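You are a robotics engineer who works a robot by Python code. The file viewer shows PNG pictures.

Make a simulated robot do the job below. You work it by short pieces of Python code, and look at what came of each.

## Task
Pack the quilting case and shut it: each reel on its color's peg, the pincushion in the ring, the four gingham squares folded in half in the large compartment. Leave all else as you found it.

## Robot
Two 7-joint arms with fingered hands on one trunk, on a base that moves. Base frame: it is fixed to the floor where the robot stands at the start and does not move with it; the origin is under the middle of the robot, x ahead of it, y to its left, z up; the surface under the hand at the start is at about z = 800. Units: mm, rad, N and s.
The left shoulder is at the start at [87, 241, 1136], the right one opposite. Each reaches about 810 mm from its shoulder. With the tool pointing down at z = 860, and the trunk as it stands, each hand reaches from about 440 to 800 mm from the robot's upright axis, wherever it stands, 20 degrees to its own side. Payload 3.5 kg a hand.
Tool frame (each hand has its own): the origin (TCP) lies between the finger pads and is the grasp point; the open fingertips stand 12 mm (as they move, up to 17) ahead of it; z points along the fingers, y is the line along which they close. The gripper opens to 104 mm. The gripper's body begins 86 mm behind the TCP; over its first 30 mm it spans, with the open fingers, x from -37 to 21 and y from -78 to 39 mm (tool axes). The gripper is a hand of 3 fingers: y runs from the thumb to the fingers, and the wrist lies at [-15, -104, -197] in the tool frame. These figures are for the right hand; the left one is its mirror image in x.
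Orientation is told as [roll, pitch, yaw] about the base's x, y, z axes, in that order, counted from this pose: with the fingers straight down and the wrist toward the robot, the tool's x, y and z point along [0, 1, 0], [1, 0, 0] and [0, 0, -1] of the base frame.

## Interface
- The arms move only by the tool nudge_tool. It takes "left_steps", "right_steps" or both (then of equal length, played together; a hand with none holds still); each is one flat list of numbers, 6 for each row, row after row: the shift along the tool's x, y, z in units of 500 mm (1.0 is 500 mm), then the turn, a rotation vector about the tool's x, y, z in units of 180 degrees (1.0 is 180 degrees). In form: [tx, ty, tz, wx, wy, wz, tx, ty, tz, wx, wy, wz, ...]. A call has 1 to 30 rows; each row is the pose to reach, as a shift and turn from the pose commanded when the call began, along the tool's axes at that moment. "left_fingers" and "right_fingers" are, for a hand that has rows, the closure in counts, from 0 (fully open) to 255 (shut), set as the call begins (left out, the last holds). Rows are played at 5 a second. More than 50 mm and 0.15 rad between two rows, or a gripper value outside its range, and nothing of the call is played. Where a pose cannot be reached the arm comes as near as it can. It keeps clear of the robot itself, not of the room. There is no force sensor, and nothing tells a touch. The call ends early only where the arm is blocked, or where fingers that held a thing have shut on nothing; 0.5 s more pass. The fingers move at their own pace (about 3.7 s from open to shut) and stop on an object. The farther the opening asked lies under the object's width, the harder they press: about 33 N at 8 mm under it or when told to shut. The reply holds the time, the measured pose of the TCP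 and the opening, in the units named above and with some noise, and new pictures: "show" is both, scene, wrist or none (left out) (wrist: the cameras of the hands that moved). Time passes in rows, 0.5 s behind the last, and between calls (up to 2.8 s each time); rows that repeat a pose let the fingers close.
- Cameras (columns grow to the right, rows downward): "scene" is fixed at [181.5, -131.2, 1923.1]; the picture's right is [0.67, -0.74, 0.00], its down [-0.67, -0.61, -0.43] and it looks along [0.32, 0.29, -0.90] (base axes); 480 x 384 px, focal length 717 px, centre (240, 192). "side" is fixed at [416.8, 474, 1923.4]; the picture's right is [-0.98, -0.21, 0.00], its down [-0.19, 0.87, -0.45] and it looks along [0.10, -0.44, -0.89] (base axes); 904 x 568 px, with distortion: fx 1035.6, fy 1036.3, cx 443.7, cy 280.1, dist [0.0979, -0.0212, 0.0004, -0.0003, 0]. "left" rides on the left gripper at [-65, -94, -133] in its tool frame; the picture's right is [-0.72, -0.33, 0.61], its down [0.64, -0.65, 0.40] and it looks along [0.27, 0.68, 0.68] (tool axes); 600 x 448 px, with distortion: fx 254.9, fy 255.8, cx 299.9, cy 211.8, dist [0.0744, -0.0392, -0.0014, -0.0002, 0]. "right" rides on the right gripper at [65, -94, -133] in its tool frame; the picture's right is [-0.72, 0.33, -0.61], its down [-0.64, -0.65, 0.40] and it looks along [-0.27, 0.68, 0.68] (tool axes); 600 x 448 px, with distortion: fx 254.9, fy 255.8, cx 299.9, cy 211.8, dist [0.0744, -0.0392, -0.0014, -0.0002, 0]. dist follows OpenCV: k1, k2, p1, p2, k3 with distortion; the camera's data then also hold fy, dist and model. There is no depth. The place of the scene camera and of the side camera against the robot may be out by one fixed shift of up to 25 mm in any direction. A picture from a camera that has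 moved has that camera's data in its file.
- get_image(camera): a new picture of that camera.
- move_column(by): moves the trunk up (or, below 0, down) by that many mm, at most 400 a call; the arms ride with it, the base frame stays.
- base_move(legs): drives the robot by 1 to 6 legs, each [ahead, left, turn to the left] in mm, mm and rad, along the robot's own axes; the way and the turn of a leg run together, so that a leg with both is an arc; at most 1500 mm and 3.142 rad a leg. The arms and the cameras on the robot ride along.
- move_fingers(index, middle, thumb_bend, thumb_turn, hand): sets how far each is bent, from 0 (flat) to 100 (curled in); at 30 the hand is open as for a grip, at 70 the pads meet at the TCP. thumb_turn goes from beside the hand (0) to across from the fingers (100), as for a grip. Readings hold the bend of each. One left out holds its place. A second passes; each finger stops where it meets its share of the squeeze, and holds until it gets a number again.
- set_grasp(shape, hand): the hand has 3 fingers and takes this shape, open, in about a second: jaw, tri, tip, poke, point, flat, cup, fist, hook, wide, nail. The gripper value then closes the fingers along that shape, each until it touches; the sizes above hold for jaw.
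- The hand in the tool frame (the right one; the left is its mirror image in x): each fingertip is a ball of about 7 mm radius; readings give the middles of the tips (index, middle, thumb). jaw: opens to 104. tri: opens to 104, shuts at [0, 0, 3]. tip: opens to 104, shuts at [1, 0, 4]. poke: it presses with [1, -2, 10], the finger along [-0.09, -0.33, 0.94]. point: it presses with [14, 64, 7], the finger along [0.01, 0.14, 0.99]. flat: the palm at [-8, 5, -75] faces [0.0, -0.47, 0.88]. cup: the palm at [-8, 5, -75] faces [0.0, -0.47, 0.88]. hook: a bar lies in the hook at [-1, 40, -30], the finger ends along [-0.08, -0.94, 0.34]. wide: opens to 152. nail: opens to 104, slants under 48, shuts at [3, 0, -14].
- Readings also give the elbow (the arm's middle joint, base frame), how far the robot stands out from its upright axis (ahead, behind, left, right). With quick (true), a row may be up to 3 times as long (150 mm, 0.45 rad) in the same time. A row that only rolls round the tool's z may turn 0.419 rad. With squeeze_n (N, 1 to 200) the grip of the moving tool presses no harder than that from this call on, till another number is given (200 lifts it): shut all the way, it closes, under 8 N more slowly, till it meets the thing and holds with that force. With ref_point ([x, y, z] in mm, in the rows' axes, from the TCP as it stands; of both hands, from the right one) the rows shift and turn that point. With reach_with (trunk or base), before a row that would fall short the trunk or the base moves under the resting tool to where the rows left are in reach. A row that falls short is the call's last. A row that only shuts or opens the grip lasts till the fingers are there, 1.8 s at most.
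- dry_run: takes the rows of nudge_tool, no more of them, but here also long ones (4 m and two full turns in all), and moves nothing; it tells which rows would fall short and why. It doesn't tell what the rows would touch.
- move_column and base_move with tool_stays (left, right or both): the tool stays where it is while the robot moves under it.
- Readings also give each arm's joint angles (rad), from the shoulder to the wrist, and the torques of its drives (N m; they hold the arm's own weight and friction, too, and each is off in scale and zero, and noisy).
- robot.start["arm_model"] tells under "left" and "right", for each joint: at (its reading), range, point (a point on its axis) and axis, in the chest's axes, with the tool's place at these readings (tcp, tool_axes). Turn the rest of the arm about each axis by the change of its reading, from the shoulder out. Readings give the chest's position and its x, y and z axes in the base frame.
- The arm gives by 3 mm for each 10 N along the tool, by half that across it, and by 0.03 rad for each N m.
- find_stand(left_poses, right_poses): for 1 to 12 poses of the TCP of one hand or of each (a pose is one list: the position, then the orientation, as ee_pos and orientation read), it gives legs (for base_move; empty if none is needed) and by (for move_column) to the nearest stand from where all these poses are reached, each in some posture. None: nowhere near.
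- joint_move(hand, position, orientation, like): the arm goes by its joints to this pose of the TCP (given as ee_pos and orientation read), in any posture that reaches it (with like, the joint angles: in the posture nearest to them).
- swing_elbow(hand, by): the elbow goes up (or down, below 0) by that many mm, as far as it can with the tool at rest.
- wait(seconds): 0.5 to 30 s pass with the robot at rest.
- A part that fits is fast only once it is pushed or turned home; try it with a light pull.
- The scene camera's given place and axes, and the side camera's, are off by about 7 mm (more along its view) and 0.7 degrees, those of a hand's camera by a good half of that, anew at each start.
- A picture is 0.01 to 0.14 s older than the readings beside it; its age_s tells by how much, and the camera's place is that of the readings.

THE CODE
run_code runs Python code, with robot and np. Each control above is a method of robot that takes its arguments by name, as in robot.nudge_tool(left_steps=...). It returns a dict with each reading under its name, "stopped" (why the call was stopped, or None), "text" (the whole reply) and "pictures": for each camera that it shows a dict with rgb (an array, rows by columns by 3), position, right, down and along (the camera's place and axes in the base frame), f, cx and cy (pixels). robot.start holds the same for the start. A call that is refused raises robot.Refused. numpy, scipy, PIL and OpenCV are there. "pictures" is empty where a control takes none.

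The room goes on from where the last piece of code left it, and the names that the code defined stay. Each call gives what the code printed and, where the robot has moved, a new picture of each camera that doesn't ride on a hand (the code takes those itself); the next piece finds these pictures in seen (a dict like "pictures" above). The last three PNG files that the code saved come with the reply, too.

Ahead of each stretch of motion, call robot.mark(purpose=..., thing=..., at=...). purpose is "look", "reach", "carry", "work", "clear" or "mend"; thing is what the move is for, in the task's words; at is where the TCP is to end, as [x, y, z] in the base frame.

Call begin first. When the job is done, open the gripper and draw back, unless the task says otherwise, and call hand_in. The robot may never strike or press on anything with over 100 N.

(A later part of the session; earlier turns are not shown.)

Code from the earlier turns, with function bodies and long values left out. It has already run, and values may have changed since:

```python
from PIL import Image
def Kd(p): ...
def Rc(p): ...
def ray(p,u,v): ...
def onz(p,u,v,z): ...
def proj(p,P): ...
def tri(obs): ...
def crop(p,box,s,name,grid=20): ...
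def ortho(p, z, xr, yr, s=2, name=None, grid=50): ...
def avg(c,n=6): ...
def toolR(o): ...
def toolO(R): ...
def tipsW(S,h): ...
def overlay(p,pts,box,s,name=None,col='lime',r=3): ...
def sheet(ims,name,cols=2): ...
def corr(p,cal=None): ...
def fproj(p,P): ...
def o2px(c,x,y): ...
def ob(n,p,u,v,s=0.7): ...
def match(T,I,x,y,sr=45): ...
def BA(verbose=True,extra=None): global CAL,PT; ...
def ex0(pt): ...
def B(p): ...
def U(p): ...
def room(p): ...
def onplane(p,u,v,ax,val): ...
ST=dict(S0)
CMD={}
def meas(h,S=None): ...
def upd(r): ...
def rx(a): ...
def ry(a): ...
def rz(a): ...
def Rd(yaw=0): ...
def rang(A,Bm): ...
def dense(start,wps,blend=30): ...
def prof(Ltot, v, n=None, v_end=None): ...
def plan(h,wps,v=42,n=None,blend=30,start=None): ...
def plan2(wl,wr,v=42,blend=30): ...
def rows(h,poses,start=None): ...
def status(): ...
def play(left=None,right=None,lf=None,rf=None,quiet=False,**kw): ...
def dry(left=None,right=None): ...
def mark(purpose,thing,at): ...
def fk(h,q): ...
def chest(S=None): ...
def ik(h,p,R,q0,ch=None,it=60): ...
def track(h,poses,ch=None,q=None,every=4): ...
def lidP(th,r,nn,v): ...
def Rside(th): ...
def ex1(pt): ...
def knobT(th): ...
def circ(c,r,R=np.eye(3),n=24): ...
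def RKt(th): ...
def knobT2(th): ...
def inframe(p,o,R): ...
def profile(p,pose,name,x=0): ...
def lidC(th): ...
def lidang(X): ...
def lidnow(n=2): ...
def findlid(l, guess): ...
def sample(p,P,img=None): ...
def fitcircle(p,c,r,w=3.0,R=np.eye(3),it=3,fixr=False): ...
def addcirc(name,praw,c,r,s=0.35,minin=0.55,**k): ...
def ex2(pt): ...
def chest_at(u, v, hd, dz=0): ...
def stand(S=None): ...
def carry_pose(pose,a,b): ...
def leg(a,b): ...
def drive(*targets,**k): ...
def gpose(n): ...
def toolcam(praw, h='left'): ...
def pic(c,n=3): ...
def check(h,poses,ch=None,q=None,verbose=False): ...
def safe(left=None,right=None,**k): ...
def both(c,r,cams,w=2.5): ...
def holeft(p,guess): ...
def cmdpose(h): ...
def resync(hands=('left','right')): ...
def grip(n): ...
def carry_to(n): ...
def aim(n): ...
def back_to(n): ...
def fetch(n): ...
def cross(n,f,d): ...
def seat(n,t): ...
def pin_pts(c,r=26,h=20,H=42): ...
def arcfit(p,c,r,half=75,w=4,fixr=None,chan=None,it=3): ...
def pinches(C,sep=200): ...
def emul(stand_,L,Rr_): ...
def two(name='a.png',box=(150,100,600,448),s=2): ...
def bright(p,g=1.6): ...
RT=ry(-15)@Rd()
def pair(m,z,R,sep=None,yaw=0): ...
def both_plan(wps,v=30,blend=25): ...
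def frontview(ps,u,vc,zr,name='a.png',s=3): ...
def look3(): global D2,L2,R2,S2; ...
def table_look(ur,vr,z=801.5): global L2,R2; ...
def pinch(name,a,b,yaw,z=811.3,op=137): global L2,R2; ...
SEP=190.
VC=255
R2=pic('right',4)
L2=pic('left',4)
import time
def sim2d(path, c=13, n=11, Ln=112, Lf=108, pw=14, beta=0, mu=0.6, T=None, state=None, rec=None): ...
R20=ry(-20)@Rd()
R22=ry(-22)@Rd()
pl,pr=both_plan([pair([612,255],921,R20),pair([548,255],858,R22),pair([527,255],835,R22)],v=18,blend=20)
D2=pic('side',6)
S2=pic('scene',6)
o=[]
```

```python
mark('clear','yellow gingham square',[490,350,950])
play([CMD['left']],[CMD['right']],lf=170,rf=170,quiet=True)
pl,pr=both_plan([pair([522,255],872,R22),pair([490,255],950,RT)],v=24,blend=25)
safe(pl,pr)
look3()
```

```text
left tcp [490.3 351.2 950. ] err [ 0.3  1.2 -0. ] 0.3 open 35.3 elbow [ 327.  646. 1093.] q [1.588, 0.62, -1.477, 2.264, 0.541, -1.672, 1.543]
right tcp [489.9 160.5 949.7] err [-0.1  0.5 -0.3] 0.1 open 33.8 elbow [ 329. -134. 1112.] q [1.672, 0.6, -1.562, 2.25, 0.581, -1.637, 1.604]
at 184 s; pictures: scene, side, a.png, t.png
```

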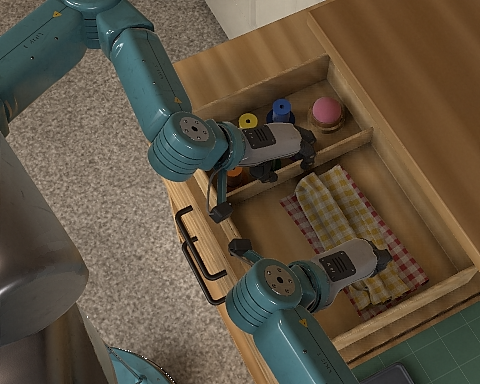

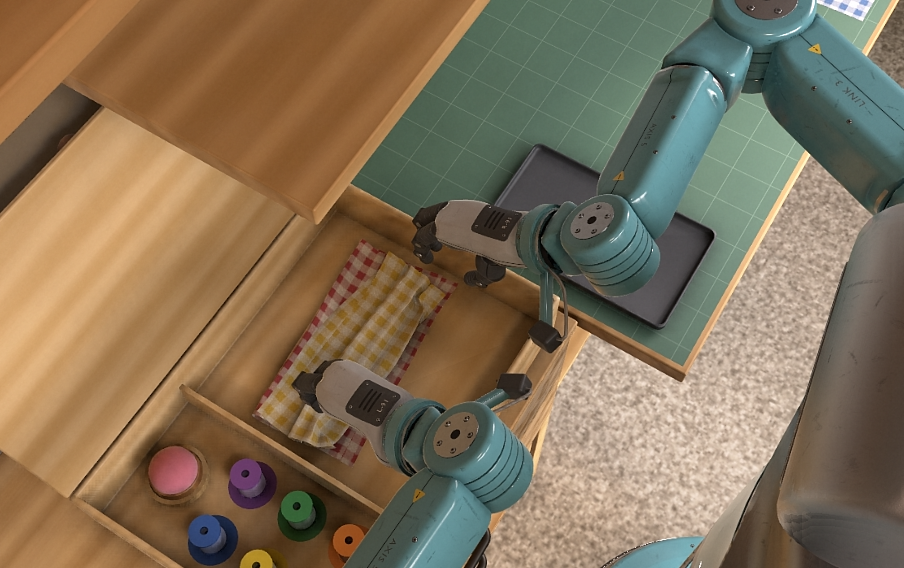

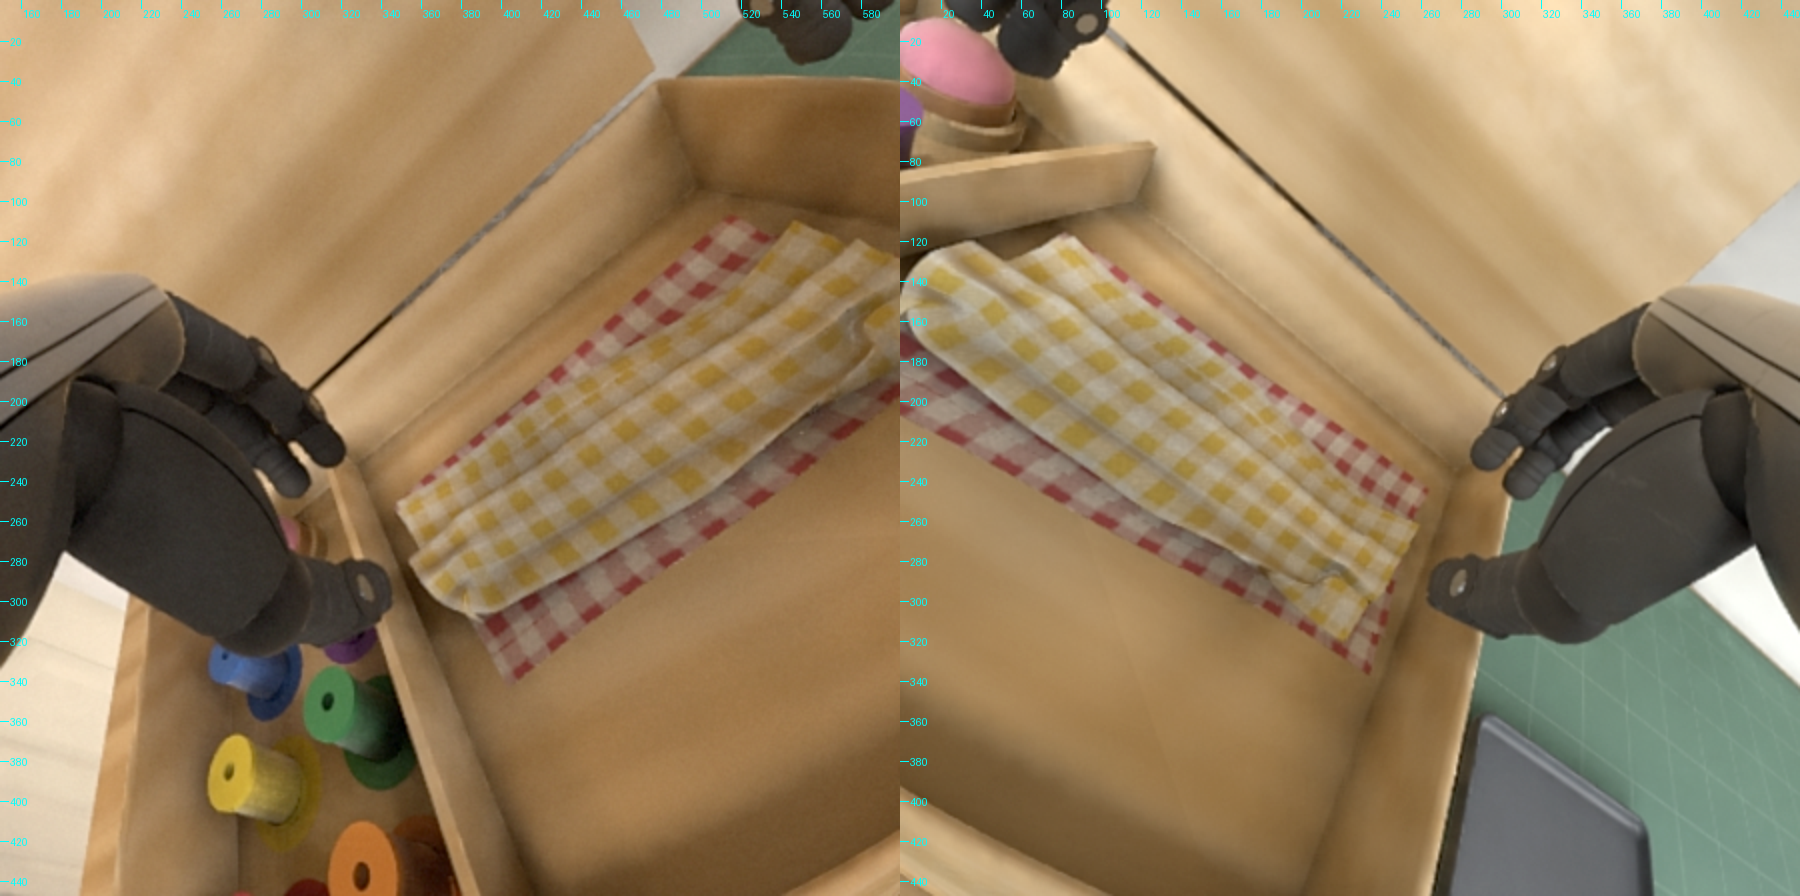

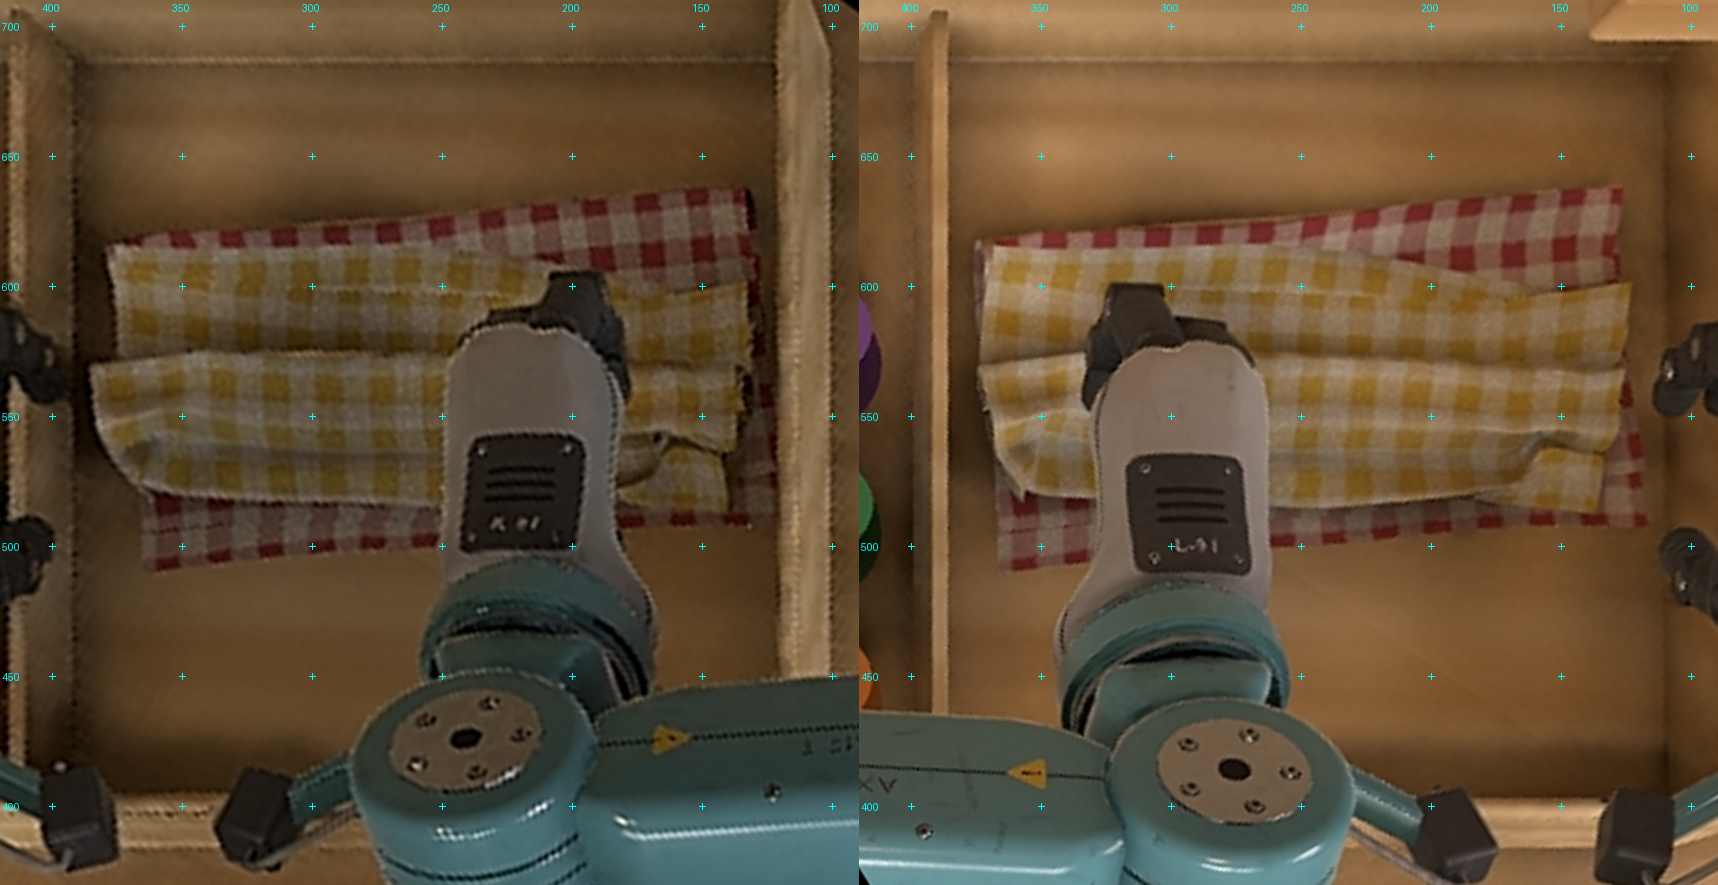

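```python
L2=pic('left',6);R2=pic('right',6);D2=pic('side',6)
import cv2
from scipy import ndimage as ndi
def warp(p,us,vs,z):
    UU,VV=np.meshgrid(us,vs,indexing='ij');P=np.c_[UU.ravel(),VV.ravel(),np.broadcast_to(z,UU.shape).ravel()]
    q=np.asarray(proj(p,P),np.float32).reshape(len(us),len(vs),2)
    im=np.asarray(p['rgb'],np.float32)
    ok=(q[...,0]>0)&(q[...,0]<im.shape[1]-1)&(q[...,1]>0)&(q[...,1]<im.shape[0]-1)
    return cv2.remap(im,q[...,0],q[...,1],cv2.INTER_LINEAR),ok
def sweep(ps,ur,vr,zs,sig=(2.5,9)):
    us=np.arange(ur[1],ur[0],-1.);vs=np.arange(vr[1],vr[0],-1.);C=[]
    for z in zs:
        F=[]
        for p in ps:
            w,ok=warp(p,us,vs,z);w=np.log(w+8);f=np.stack([w[...,2]-w[...,0],w[...,1]-w[...,0]],-1);f=f-ndi.gaussian_filter(f,(8,8,0));F.append((f,ok))
        s=0;n=0
        for i in range(len(F)):
            for j in range(i):
                a,b=F[i][0],F[j][0];g=lambda x:ndi.gaussian_filter(x.sum(-1),sig);m=F[i][1]&F[j][1]
                s=s+m*g(a*b)/np.sqrt(g(a*a)*g(b*b)+1e-7);n=n+m
        C.append(s/np.maximum(n,1))
    return us,vs,np.array(C)
zs=np.arange(802,852,1.)
us,vs,C=sweep([room(L2),room(R2),room(D2)],(480,650),(115,385),zs)
ims=[]
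for v in (360,330,290,250,210,170,145):
    j=int(np.argmin(abs(vs-v)));s=np.clip(C[::-1,::-1,j],0,1)**3
    im=Image.fromarray((s*255).astype(np.uint8)).convert('RGB').resize((len(us)*5,len(zs)*5),Image.BILINEAR)
    from PIL import ImageDraw
    d=ImageDraw.Draw(im);d.text((2,2),'v=%d'%v,fill=(255,255,0))
    for u in range(500,650,20): d.text(((u-481)*5,238),'|%d'%u,fill=(0,255,255))
    for z in range(810,850,10): d.text((0,(851-z)*5-3),'-%d'%z,fill=(0,255,255))
    ims.append(im)
sheet(ims,'t.png',2)
sheet([overlay(bright(room(L2),1.2),[],(340,220,460,350),7),overlay(bright(room(R2),1.2),[],(160,220,280,350),7),overlay(bright(room(L2),1.2),[],(490,90,600,220),7),overlay(bright(room(R2),1.2),[],(0,90,120,220),7)],'a.png',2)
```

```text
at 184 s; pictures: t.png, a.png
```

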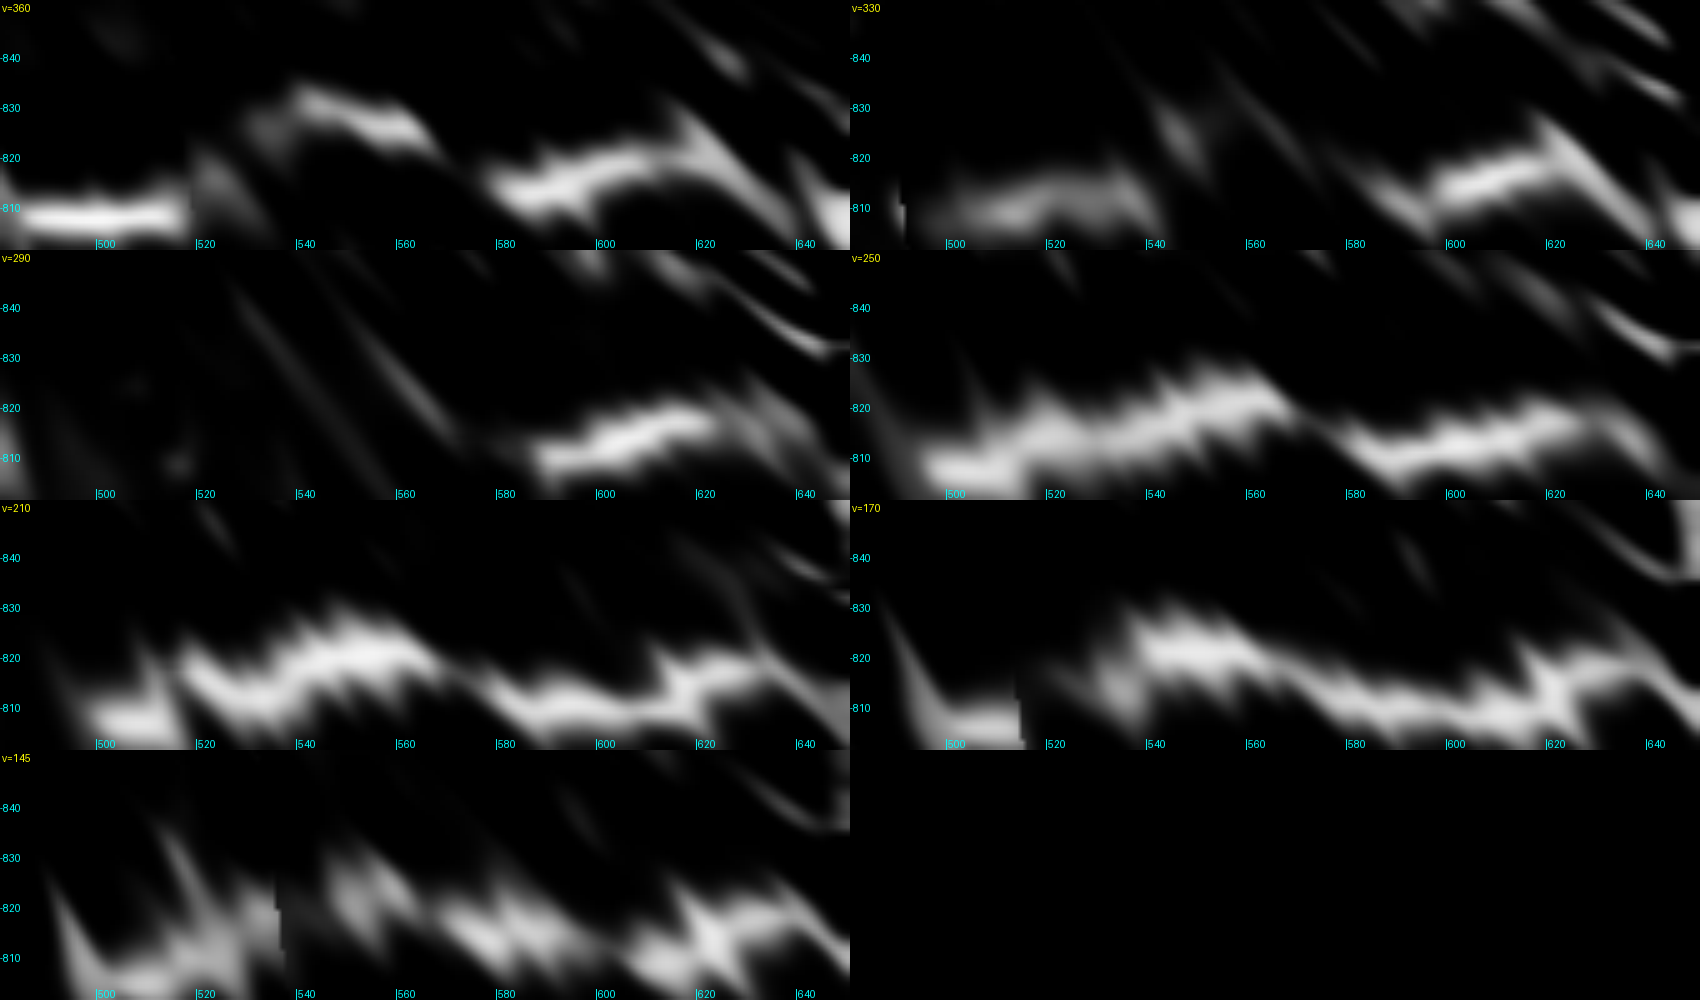

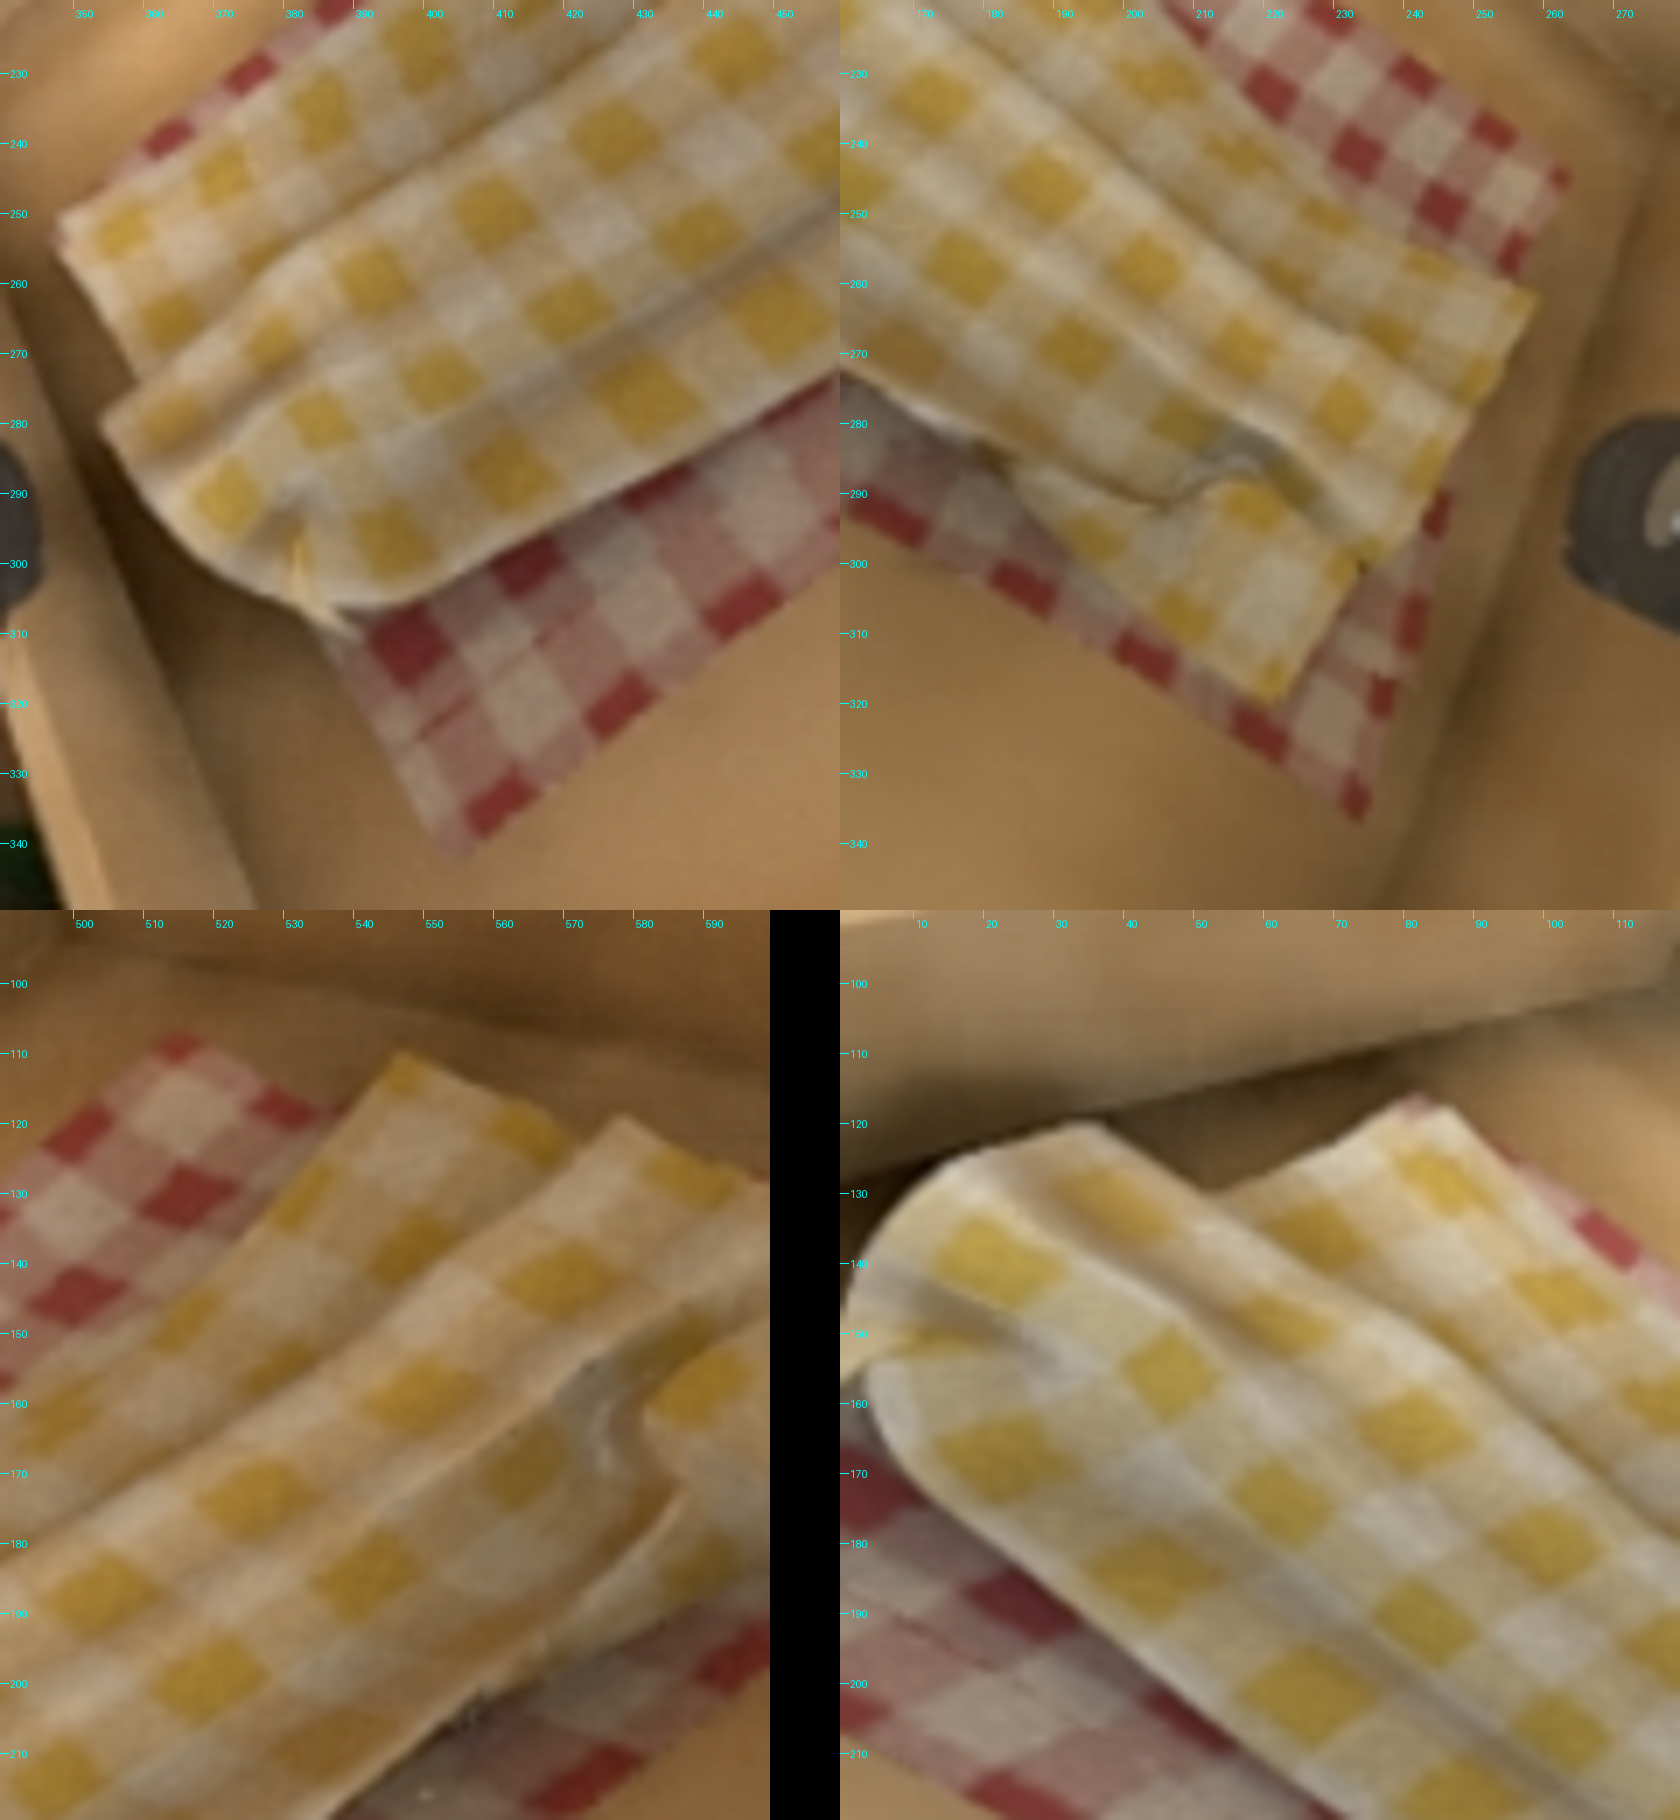

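```python
from scipy.interpolate import splprep,splev
def chain(pts,n,L=250):
    pts=np.array(pts,float);tck,_=splprep(pts.T,s=0,k=2);q=np.array(splev(np.linspace(0,1,2000),tck)).T
    s=np.r_[0,np.cumsum(np.linalg.norm(np.diff(q,axis=0),axis=1))];t=np.linspace(0,s[-1],n+1)
    return np.c_[np.interp(t,s,q[:,0]),np.interp(t,s,q[:,1])],s[-1]
def simc(X,path,c=8,mu=0.6,muf=1.0,th=1.8,L=250,R=7):
    g=9810.;EI=g*c**3;dt=1.2e-4;EA=4e7;X=X.copy();V=np.zeros_like(X);n=len(X)-1;ds=L/n;P=np.array(path,float)
    I,J=np.meshgrid(np.arange(n+1),np.arange(n),indexing='ij');adj=(abs(I-J-0.5)<1.6)*1e3;ii0=np.arange(n+1);last=None;snaps=[]
    for k,t in enumerate(np.arange(P[0,0],P[-1,0],dt)):
        H=np.array([np.interp(t,P[:,0],P[:,1]),np.interp(t,P[:,0],P[:,2])]);vh=(H-last)/dt if last is not None else H*0;last=H
        E=X[1:]-X[:-1];l=np.linalg.norm(E,axis=1);T=E/l[:,None];F=np.zeros_like(X);F[:,1]-=ds*g
        f=(EA*(l-ds)/ds+8e3*((V[1:]-V[:-1])*T).sum(1)/ds)[:,None]*T;F[:-1]+=f;F[1:]-=f
        M=EI/ds*np.arctan2(T[:-1,0]*T[1:,1]-T[:-1,1]*T[1:,0],(T[:-1]*T[1:]).sum(1));N=np.c_[-T[:,1],T[:,0]]/l[:,None]
        f1=M[:,None]*N[:-1];f2=M[:,None]*N[1:];F[:-2]-=f1;F[1:-1]+=f1+f2;F[2:]-=f2
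        pen=np.maximum(0,-X[:,1]);fn=np.maximum(0,ds*(4e5*pen-300*V[:,1]*(pen>0)));F[:,1]+=fn;F[:,0]-=mu*fn*np.tanh(V[:,0]/4)
        s=np.clip(((X[:,None]-X[None,:-1])*E[None]).sum(2)/(l**2)[None],0,1);D=X[:,None]-(X[None,:-1]+s[...,None]*E[None]);d=np.linalg.norm(D,axis=2)+adj
        j=d.argmin(1);dm=d[ii0,j];hit=dm<th
        if hit.any():
            ii=ii0[hit];j=j[hit];nn=D[ii,j]/dm[hit,None];ss=s[ii,j][:,None];vr=V[ii]-(V[j]*(1-ss)+V[j+1]*ss)
            fn=np.maximum(0,ds*(2e5*(th-dm[hit])-100*(vr*nn).sum(1)));tt=np.c_[-nn[:,1],nn[:,0]];ff=fn[:,None]*nn-(mu*fn*np.tanh((vr*tt).sum(1)/4))[:,None]*tt
            np.add.at(F,ii,ff);np.add.at(F,j,-ff*(1-ss));np.add.at(F,j+1,-ff*ss)
        s=np.clip(((H-X[:-1])*E).sum(1)/l**2,0,1);D=X[:-1]+s[:,None]*E-H;d=np.linalg.norm(D,axis=1);hit=np.where(d<R+th/2)[0]
        if len(hit):
            nn=D[hit]/d[hit,None];ss=s[hit,None];vr=V[hit]*(1-ss)+V[hit+1]*ss-vh;fn=np.maximum(0,ds*(3e5*(R+th/2-d[hit])-150*(vr*nn).sum(1)));tt=np.c_[-nn[:,1],nn[:,0]]
            ff=fn[:,None]*nn-(muf*fn*np.tanh((vr*tt).sum(1)/6))[:,None]*tt;np.add.at(F,hit,ff*(1-ss));np.add.at(F,hit+1,ff*ss)
        V+=dt*(F/ds-10*V);X+=dt*V
        if k%2500==0: snaps.append((X.copy(),H))
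    return X,snaps+[(X.copy(),H)]
X0,L=chain([(615,0),(580,0),(545,0),(524,0),(514,5),(520,11),(535,12),(552,17),(567,16),(571,12),(566,8.5),(555,8),(549,5),(555,2),(575,2),(597,2)],40)
print(L)
im=Image.new('RGB',(1600,1100),'white');d=ImageDraw.Draw(im)
def dr(X,H,ox,oy):
    d.line([((x-470)*2.4+ox,oy-z*2.4) for x,z in X],fill='black');d.ellipse([(H[0]-477)*2.4+ox,oy-(H[1]+7)*2.4,(H[0]-463)*2.4+ox,oy-(H[1]-7)*2.4],outline='red')
t0=time.time()
for col,(c,zt) in enumerate(((5,10.5),(7,10.5),(5,13),(7,13))):
    X,_=simc(X0,[(0,585,60),(0.4,585,60)],c=c,L=L)
    X2,sn=simc(X,[(0,585,25),(0.2,583,zt),(1.5,497,zt),(1.7,490,35),(1.9,490,35)],c=c,L=L)
    for r,(x,h) in enumerate(sn): dr(x,h,col*400,100+r*125)
    print(c,zt,X[[0,-1],0].round(),X[:,0].min().round(),'->',X2[[0,-1],0].round(),X2[:,0].min().round(),round(time.time()-t0))
im.save('t.png')
```

```text
239.53189244593486
5 10.5 [615. 597.] 513.0 -> [610. 550.] 483.0 9
7 10.5 [615. 597.] 513.0 -> [615. 596.] 489.0 18
5 13 [615. 597.] 513.0 -> [615. 597.] 507.0 27
7 13 [615. 597.] 513.0 -> [615. 598.] 489.0 35
at 184 s; pictures: t.png
```

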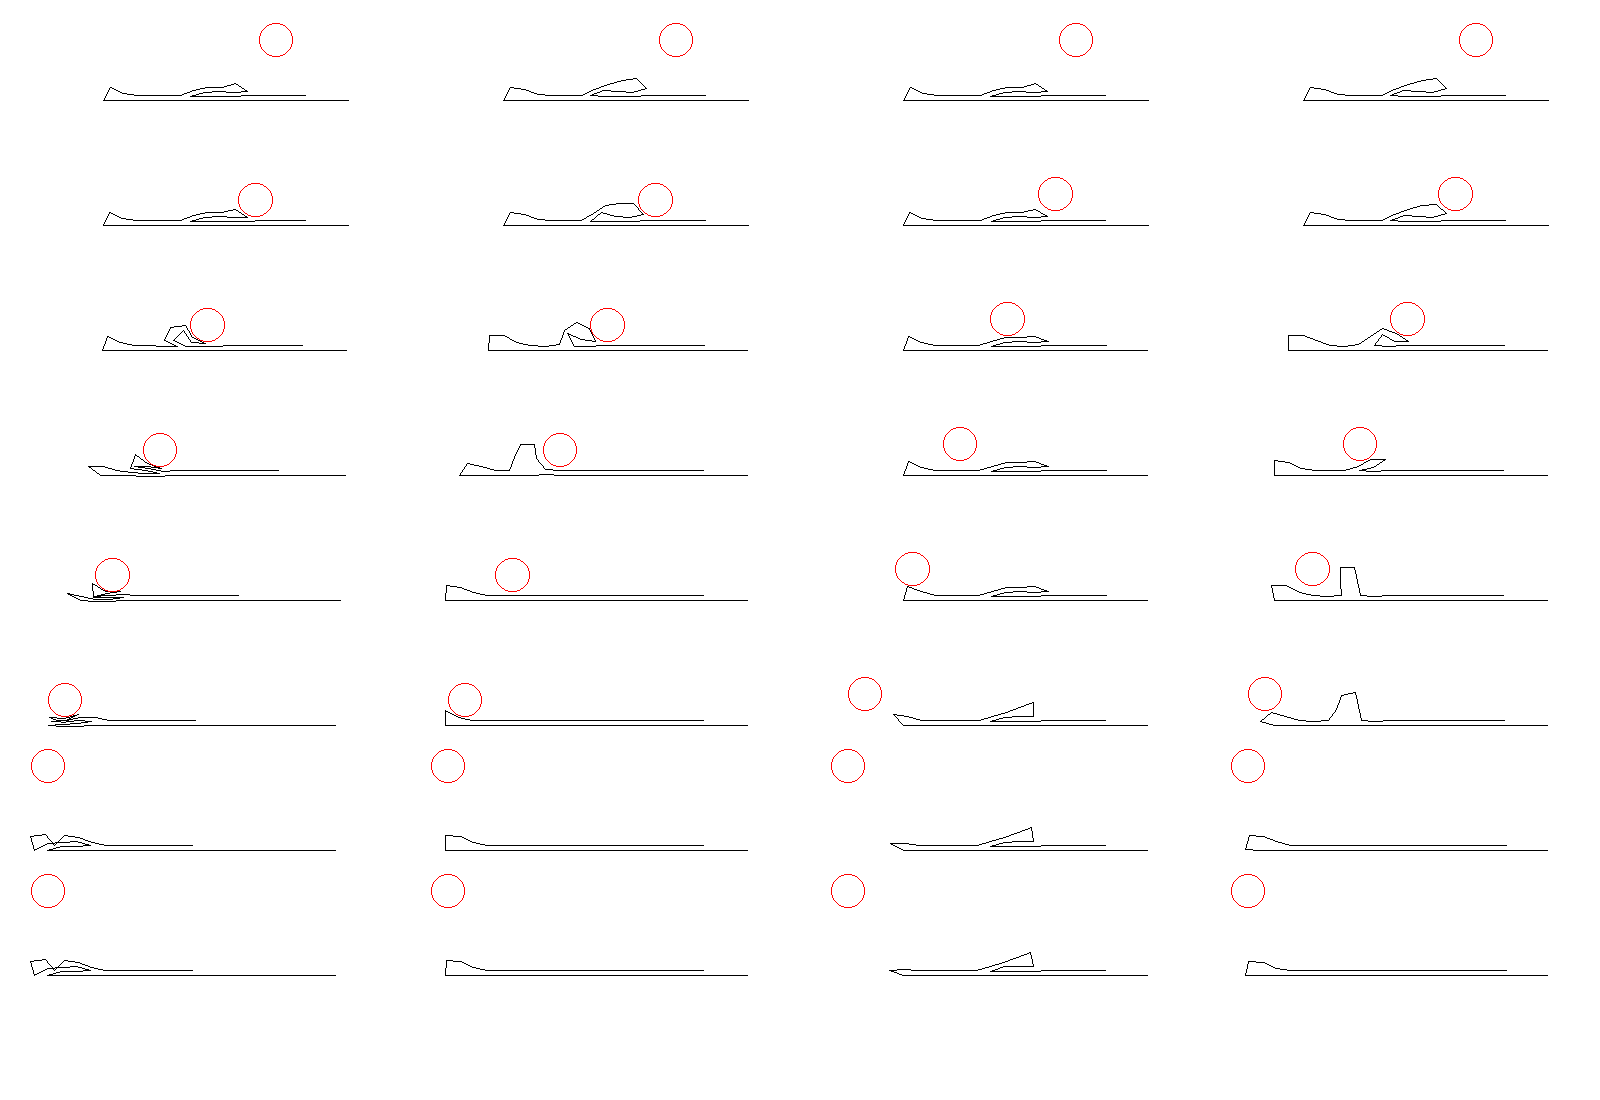

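```python
print(ST['left_fingertips'],ST['right_fingertips'])
for tau in (-6,0):
    Rs=ry(-tau)@Rd()
    for h in ('left','right'):
        print(tau,h,[(Rs@np.array(t)).round(1).tolist() for t in (ST[h+'_fingertips'].values() if isinstance(ST[h+'_fingertips'],dict) else ST[h+'_fingertips'])])
    pl,pr=both_plan([pair([545,253],880,Rs,180),pair([561,253],826,Rs,180),pair([478,253],824,Rs,180),pair([470,253],860,Rs,180),pair([490,253],950,RT,190)],v=25,blend=8)
    idx=np.unique(np.linspace(0,len(pl)-1,min(30,len(pl))).round().astype(int))
    print(len(pl),robot.dry_run(left_steps=rows('left',[pl[i] for i in idx]),right_steps=rows('right',[pr[i] for i in idx]))['text'][:400])
```

```text
[[-8.8, 24.8, 3.8], [9.1, 25.1, 3.5], [0.3, -25.7, 3.1]] [[9.3, 23.8, 3.7], [-9.2, 24.3, 4.0], [-0.3, -26.0, 2.3]]
-6 left [[24.3, -8.8, -6.4], [24.6, 9.1, -6.1], [-25.9, 0.3, -0.4]]
-6 right [[23.3, 9.3, -6.2], [23.7, -9.2, -6.5], [-26.1, -0.3, 0.4]]
19 every row is in reach
left fingertips at the last pose, as now bent (base frame): [[600.0, 144.0, 952.0], [606.0, 161.0, 952.0], [557.0, 169.0, 940.0]]
right fingertips at the last pose, as now bent (base frame): [[540.0, -18.0, 952.0], [534.0, -35.0, 952.0], [491.0, -10.0, 940.0]]
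0 left [[24.8, -8.8, -3.8], [25.1, 9.1, -3.5], [-25.7, 0.3, -3.1]]
0 right [[23.8, 9.3, -3.7], [24.3, -9.2, -4.0], [-26.0, -0.3, -2.3]]
17 every row is in reach
left fingertips at the last pose, as now bent (base frame): [[600.0, 144.0, 952.0], [606.0, 161.0, 952.0], [557.0, 169.0, 940.0]]
right fingertips at the last pose, as now bent (base frame): [[540.0, -18.0, 952.0], [534.0, -35.0, 952.0], [491.0, -10.0, 940.0]]
at 184 s; pictures: scene, side
```

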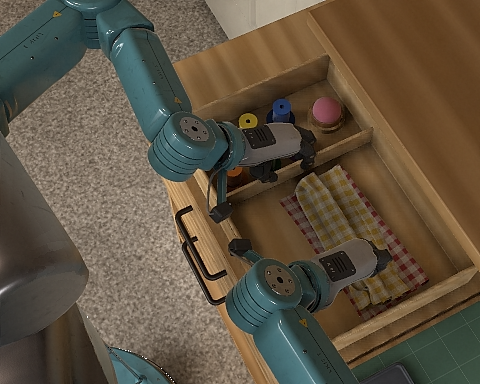

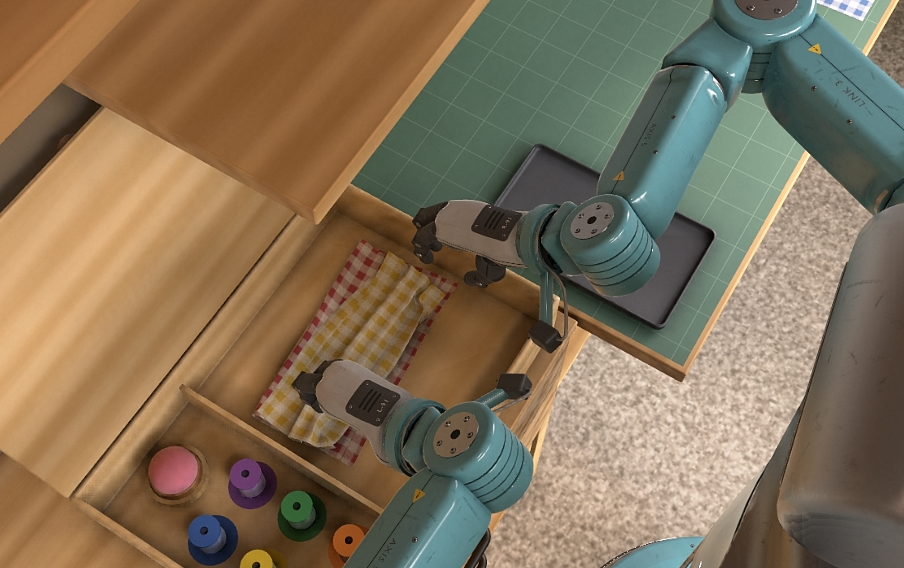

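```python
Rs=ry(3)@Rd()
mark('mend','yellow gingham square',[484,343,824])
pl,pr=both_plan([pair([555,253],870,Rs,180),pair([562,253],825.5,Rs,180)],v=30,blend=20)
safe(pl,pr,quiet=True)
pl,pr=both_plan([pair([540,253],824.7,Rs,180),pair([484,253],824.2,Rs,180)],v=11,blend=5)
safe(pl,pr)
look3()
```

```text
left tcp [484.1 344.  824. ] err [ 0.1  1.  -0.2] 0.2 open 35.3 elbow [ 324.  631. 1042.] q [1.414, 0.565, -1.539, 1.988, 0.651, -1.47, 1.464]
right tcp [484.1 163.7 823.6] err [ 0.1  0.7 -0.6] 0.2 open 33.8 elbow [ 327. -122. 1059.] q [1.489, 0.553, -1.625, 1.979, 0.684, -1.426, 1.511]
at 188 s; pictures: scene, side, a.png, t.png
```

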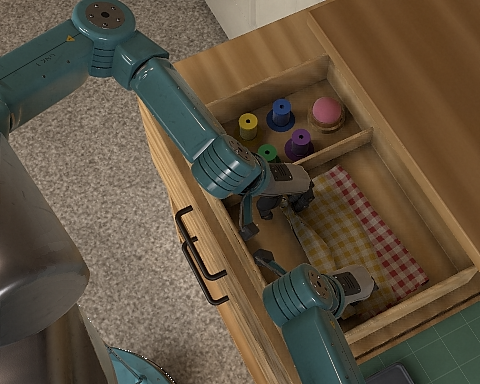

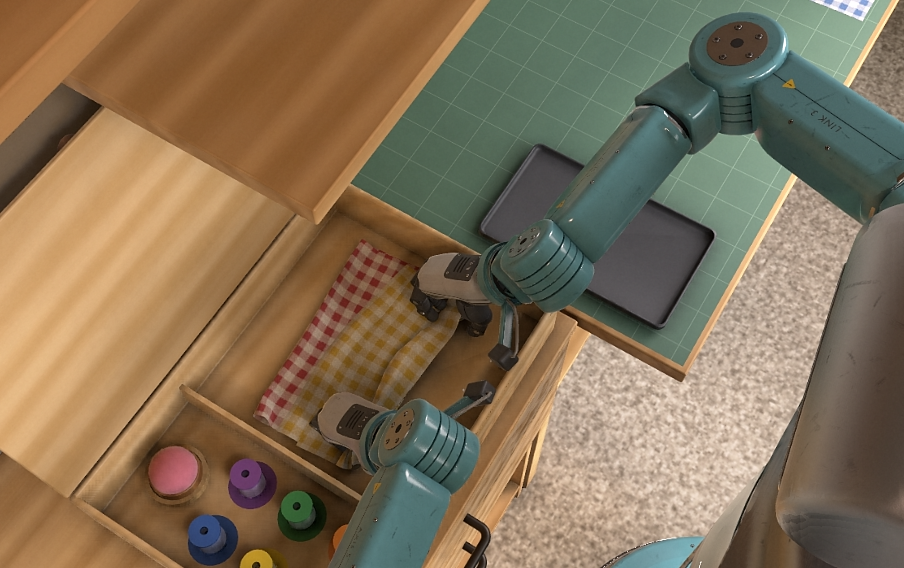

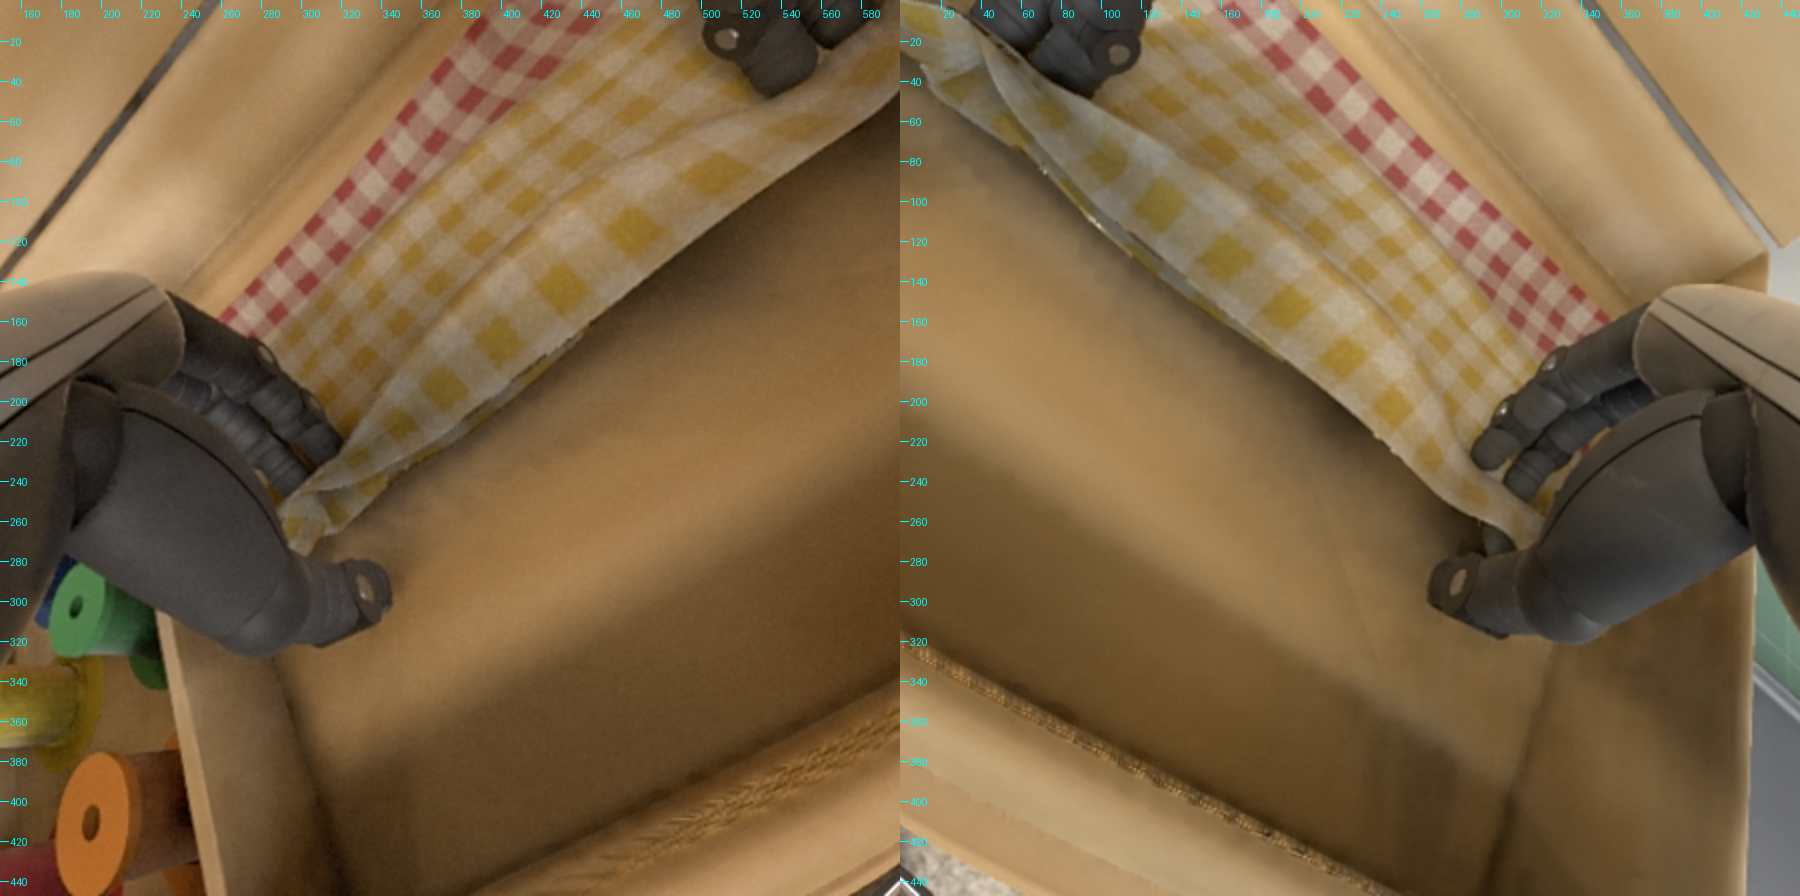

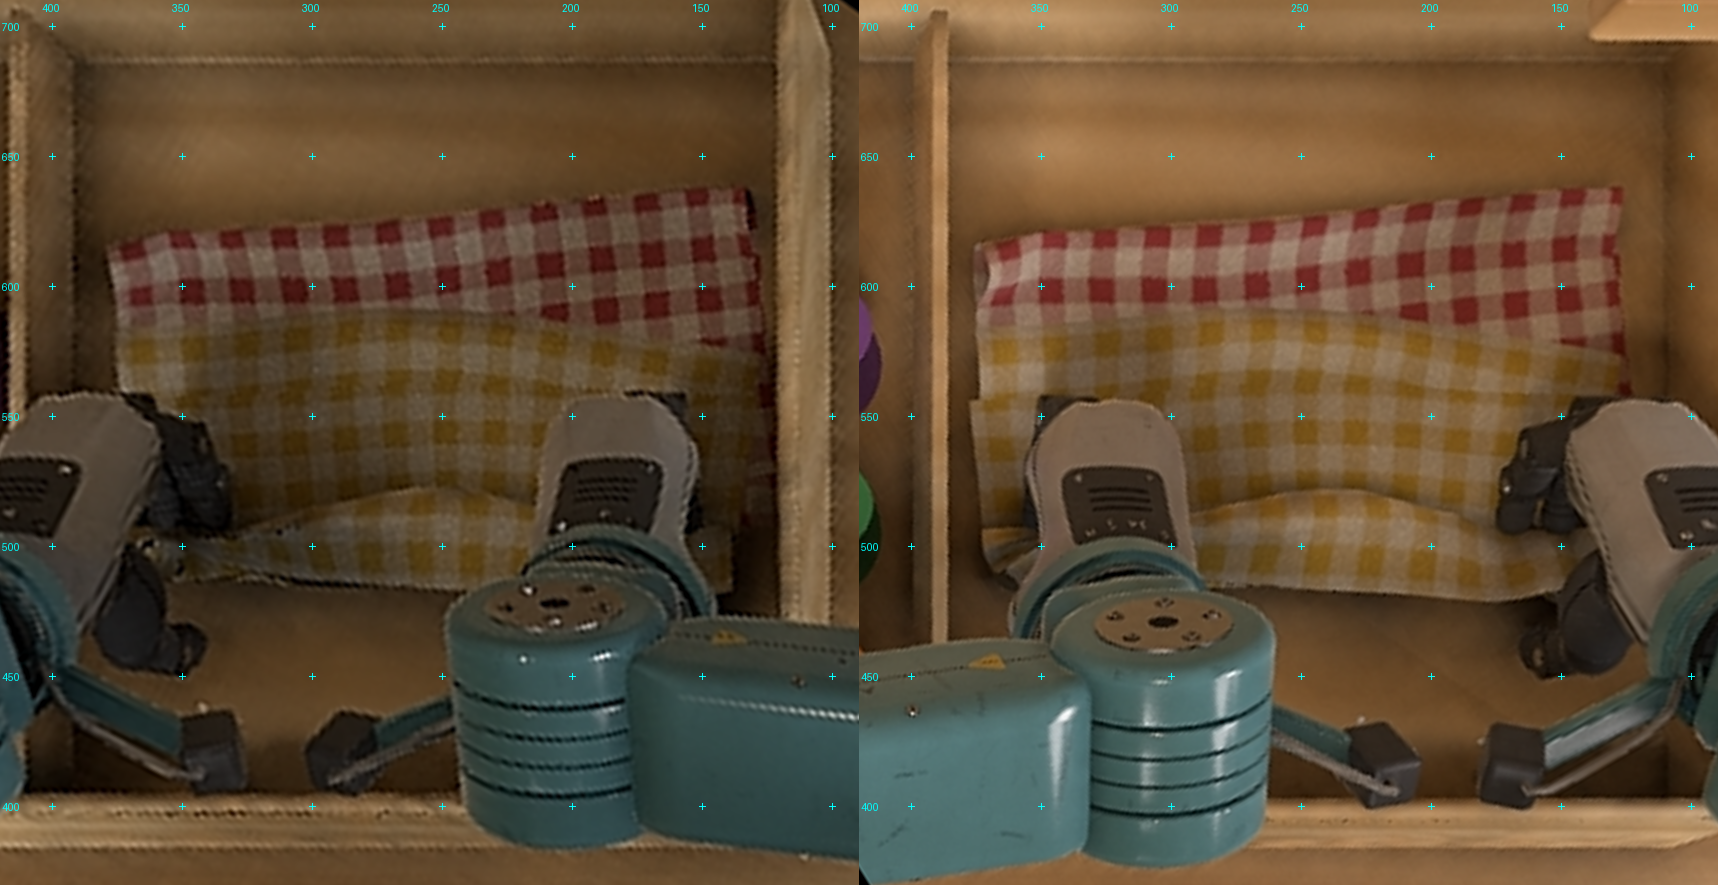

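```python
mark('clear','yellow gingham square',[490,350,950])
pl,pr=both_plan([pair([497,253],845,Rs,180),pair([490,255],950,RT,190)],v=26,blend=15)
safe(pl,pr)
look3()
```

```text
left tcp [490.4 350.8 949.8] err [ 0.4  0.8 -0.2] 0.2 open 35.3 elbow [ 328.  645. 1092.] q [1.585, 0.618, -1.47, 2.26, 0.548, -1.672, 1.536]
right tcp [489.8 160.3 949.4] err [-0.2  0.3 -0.6] 0.1 open 33.8 elbow [ 330. -135. 1113.] q [1.677, 0.604, -1.567, 2.25, 0.585, -1.632, 1.607]
at 190 s; pictures: scene, side, a.png, t.png
```

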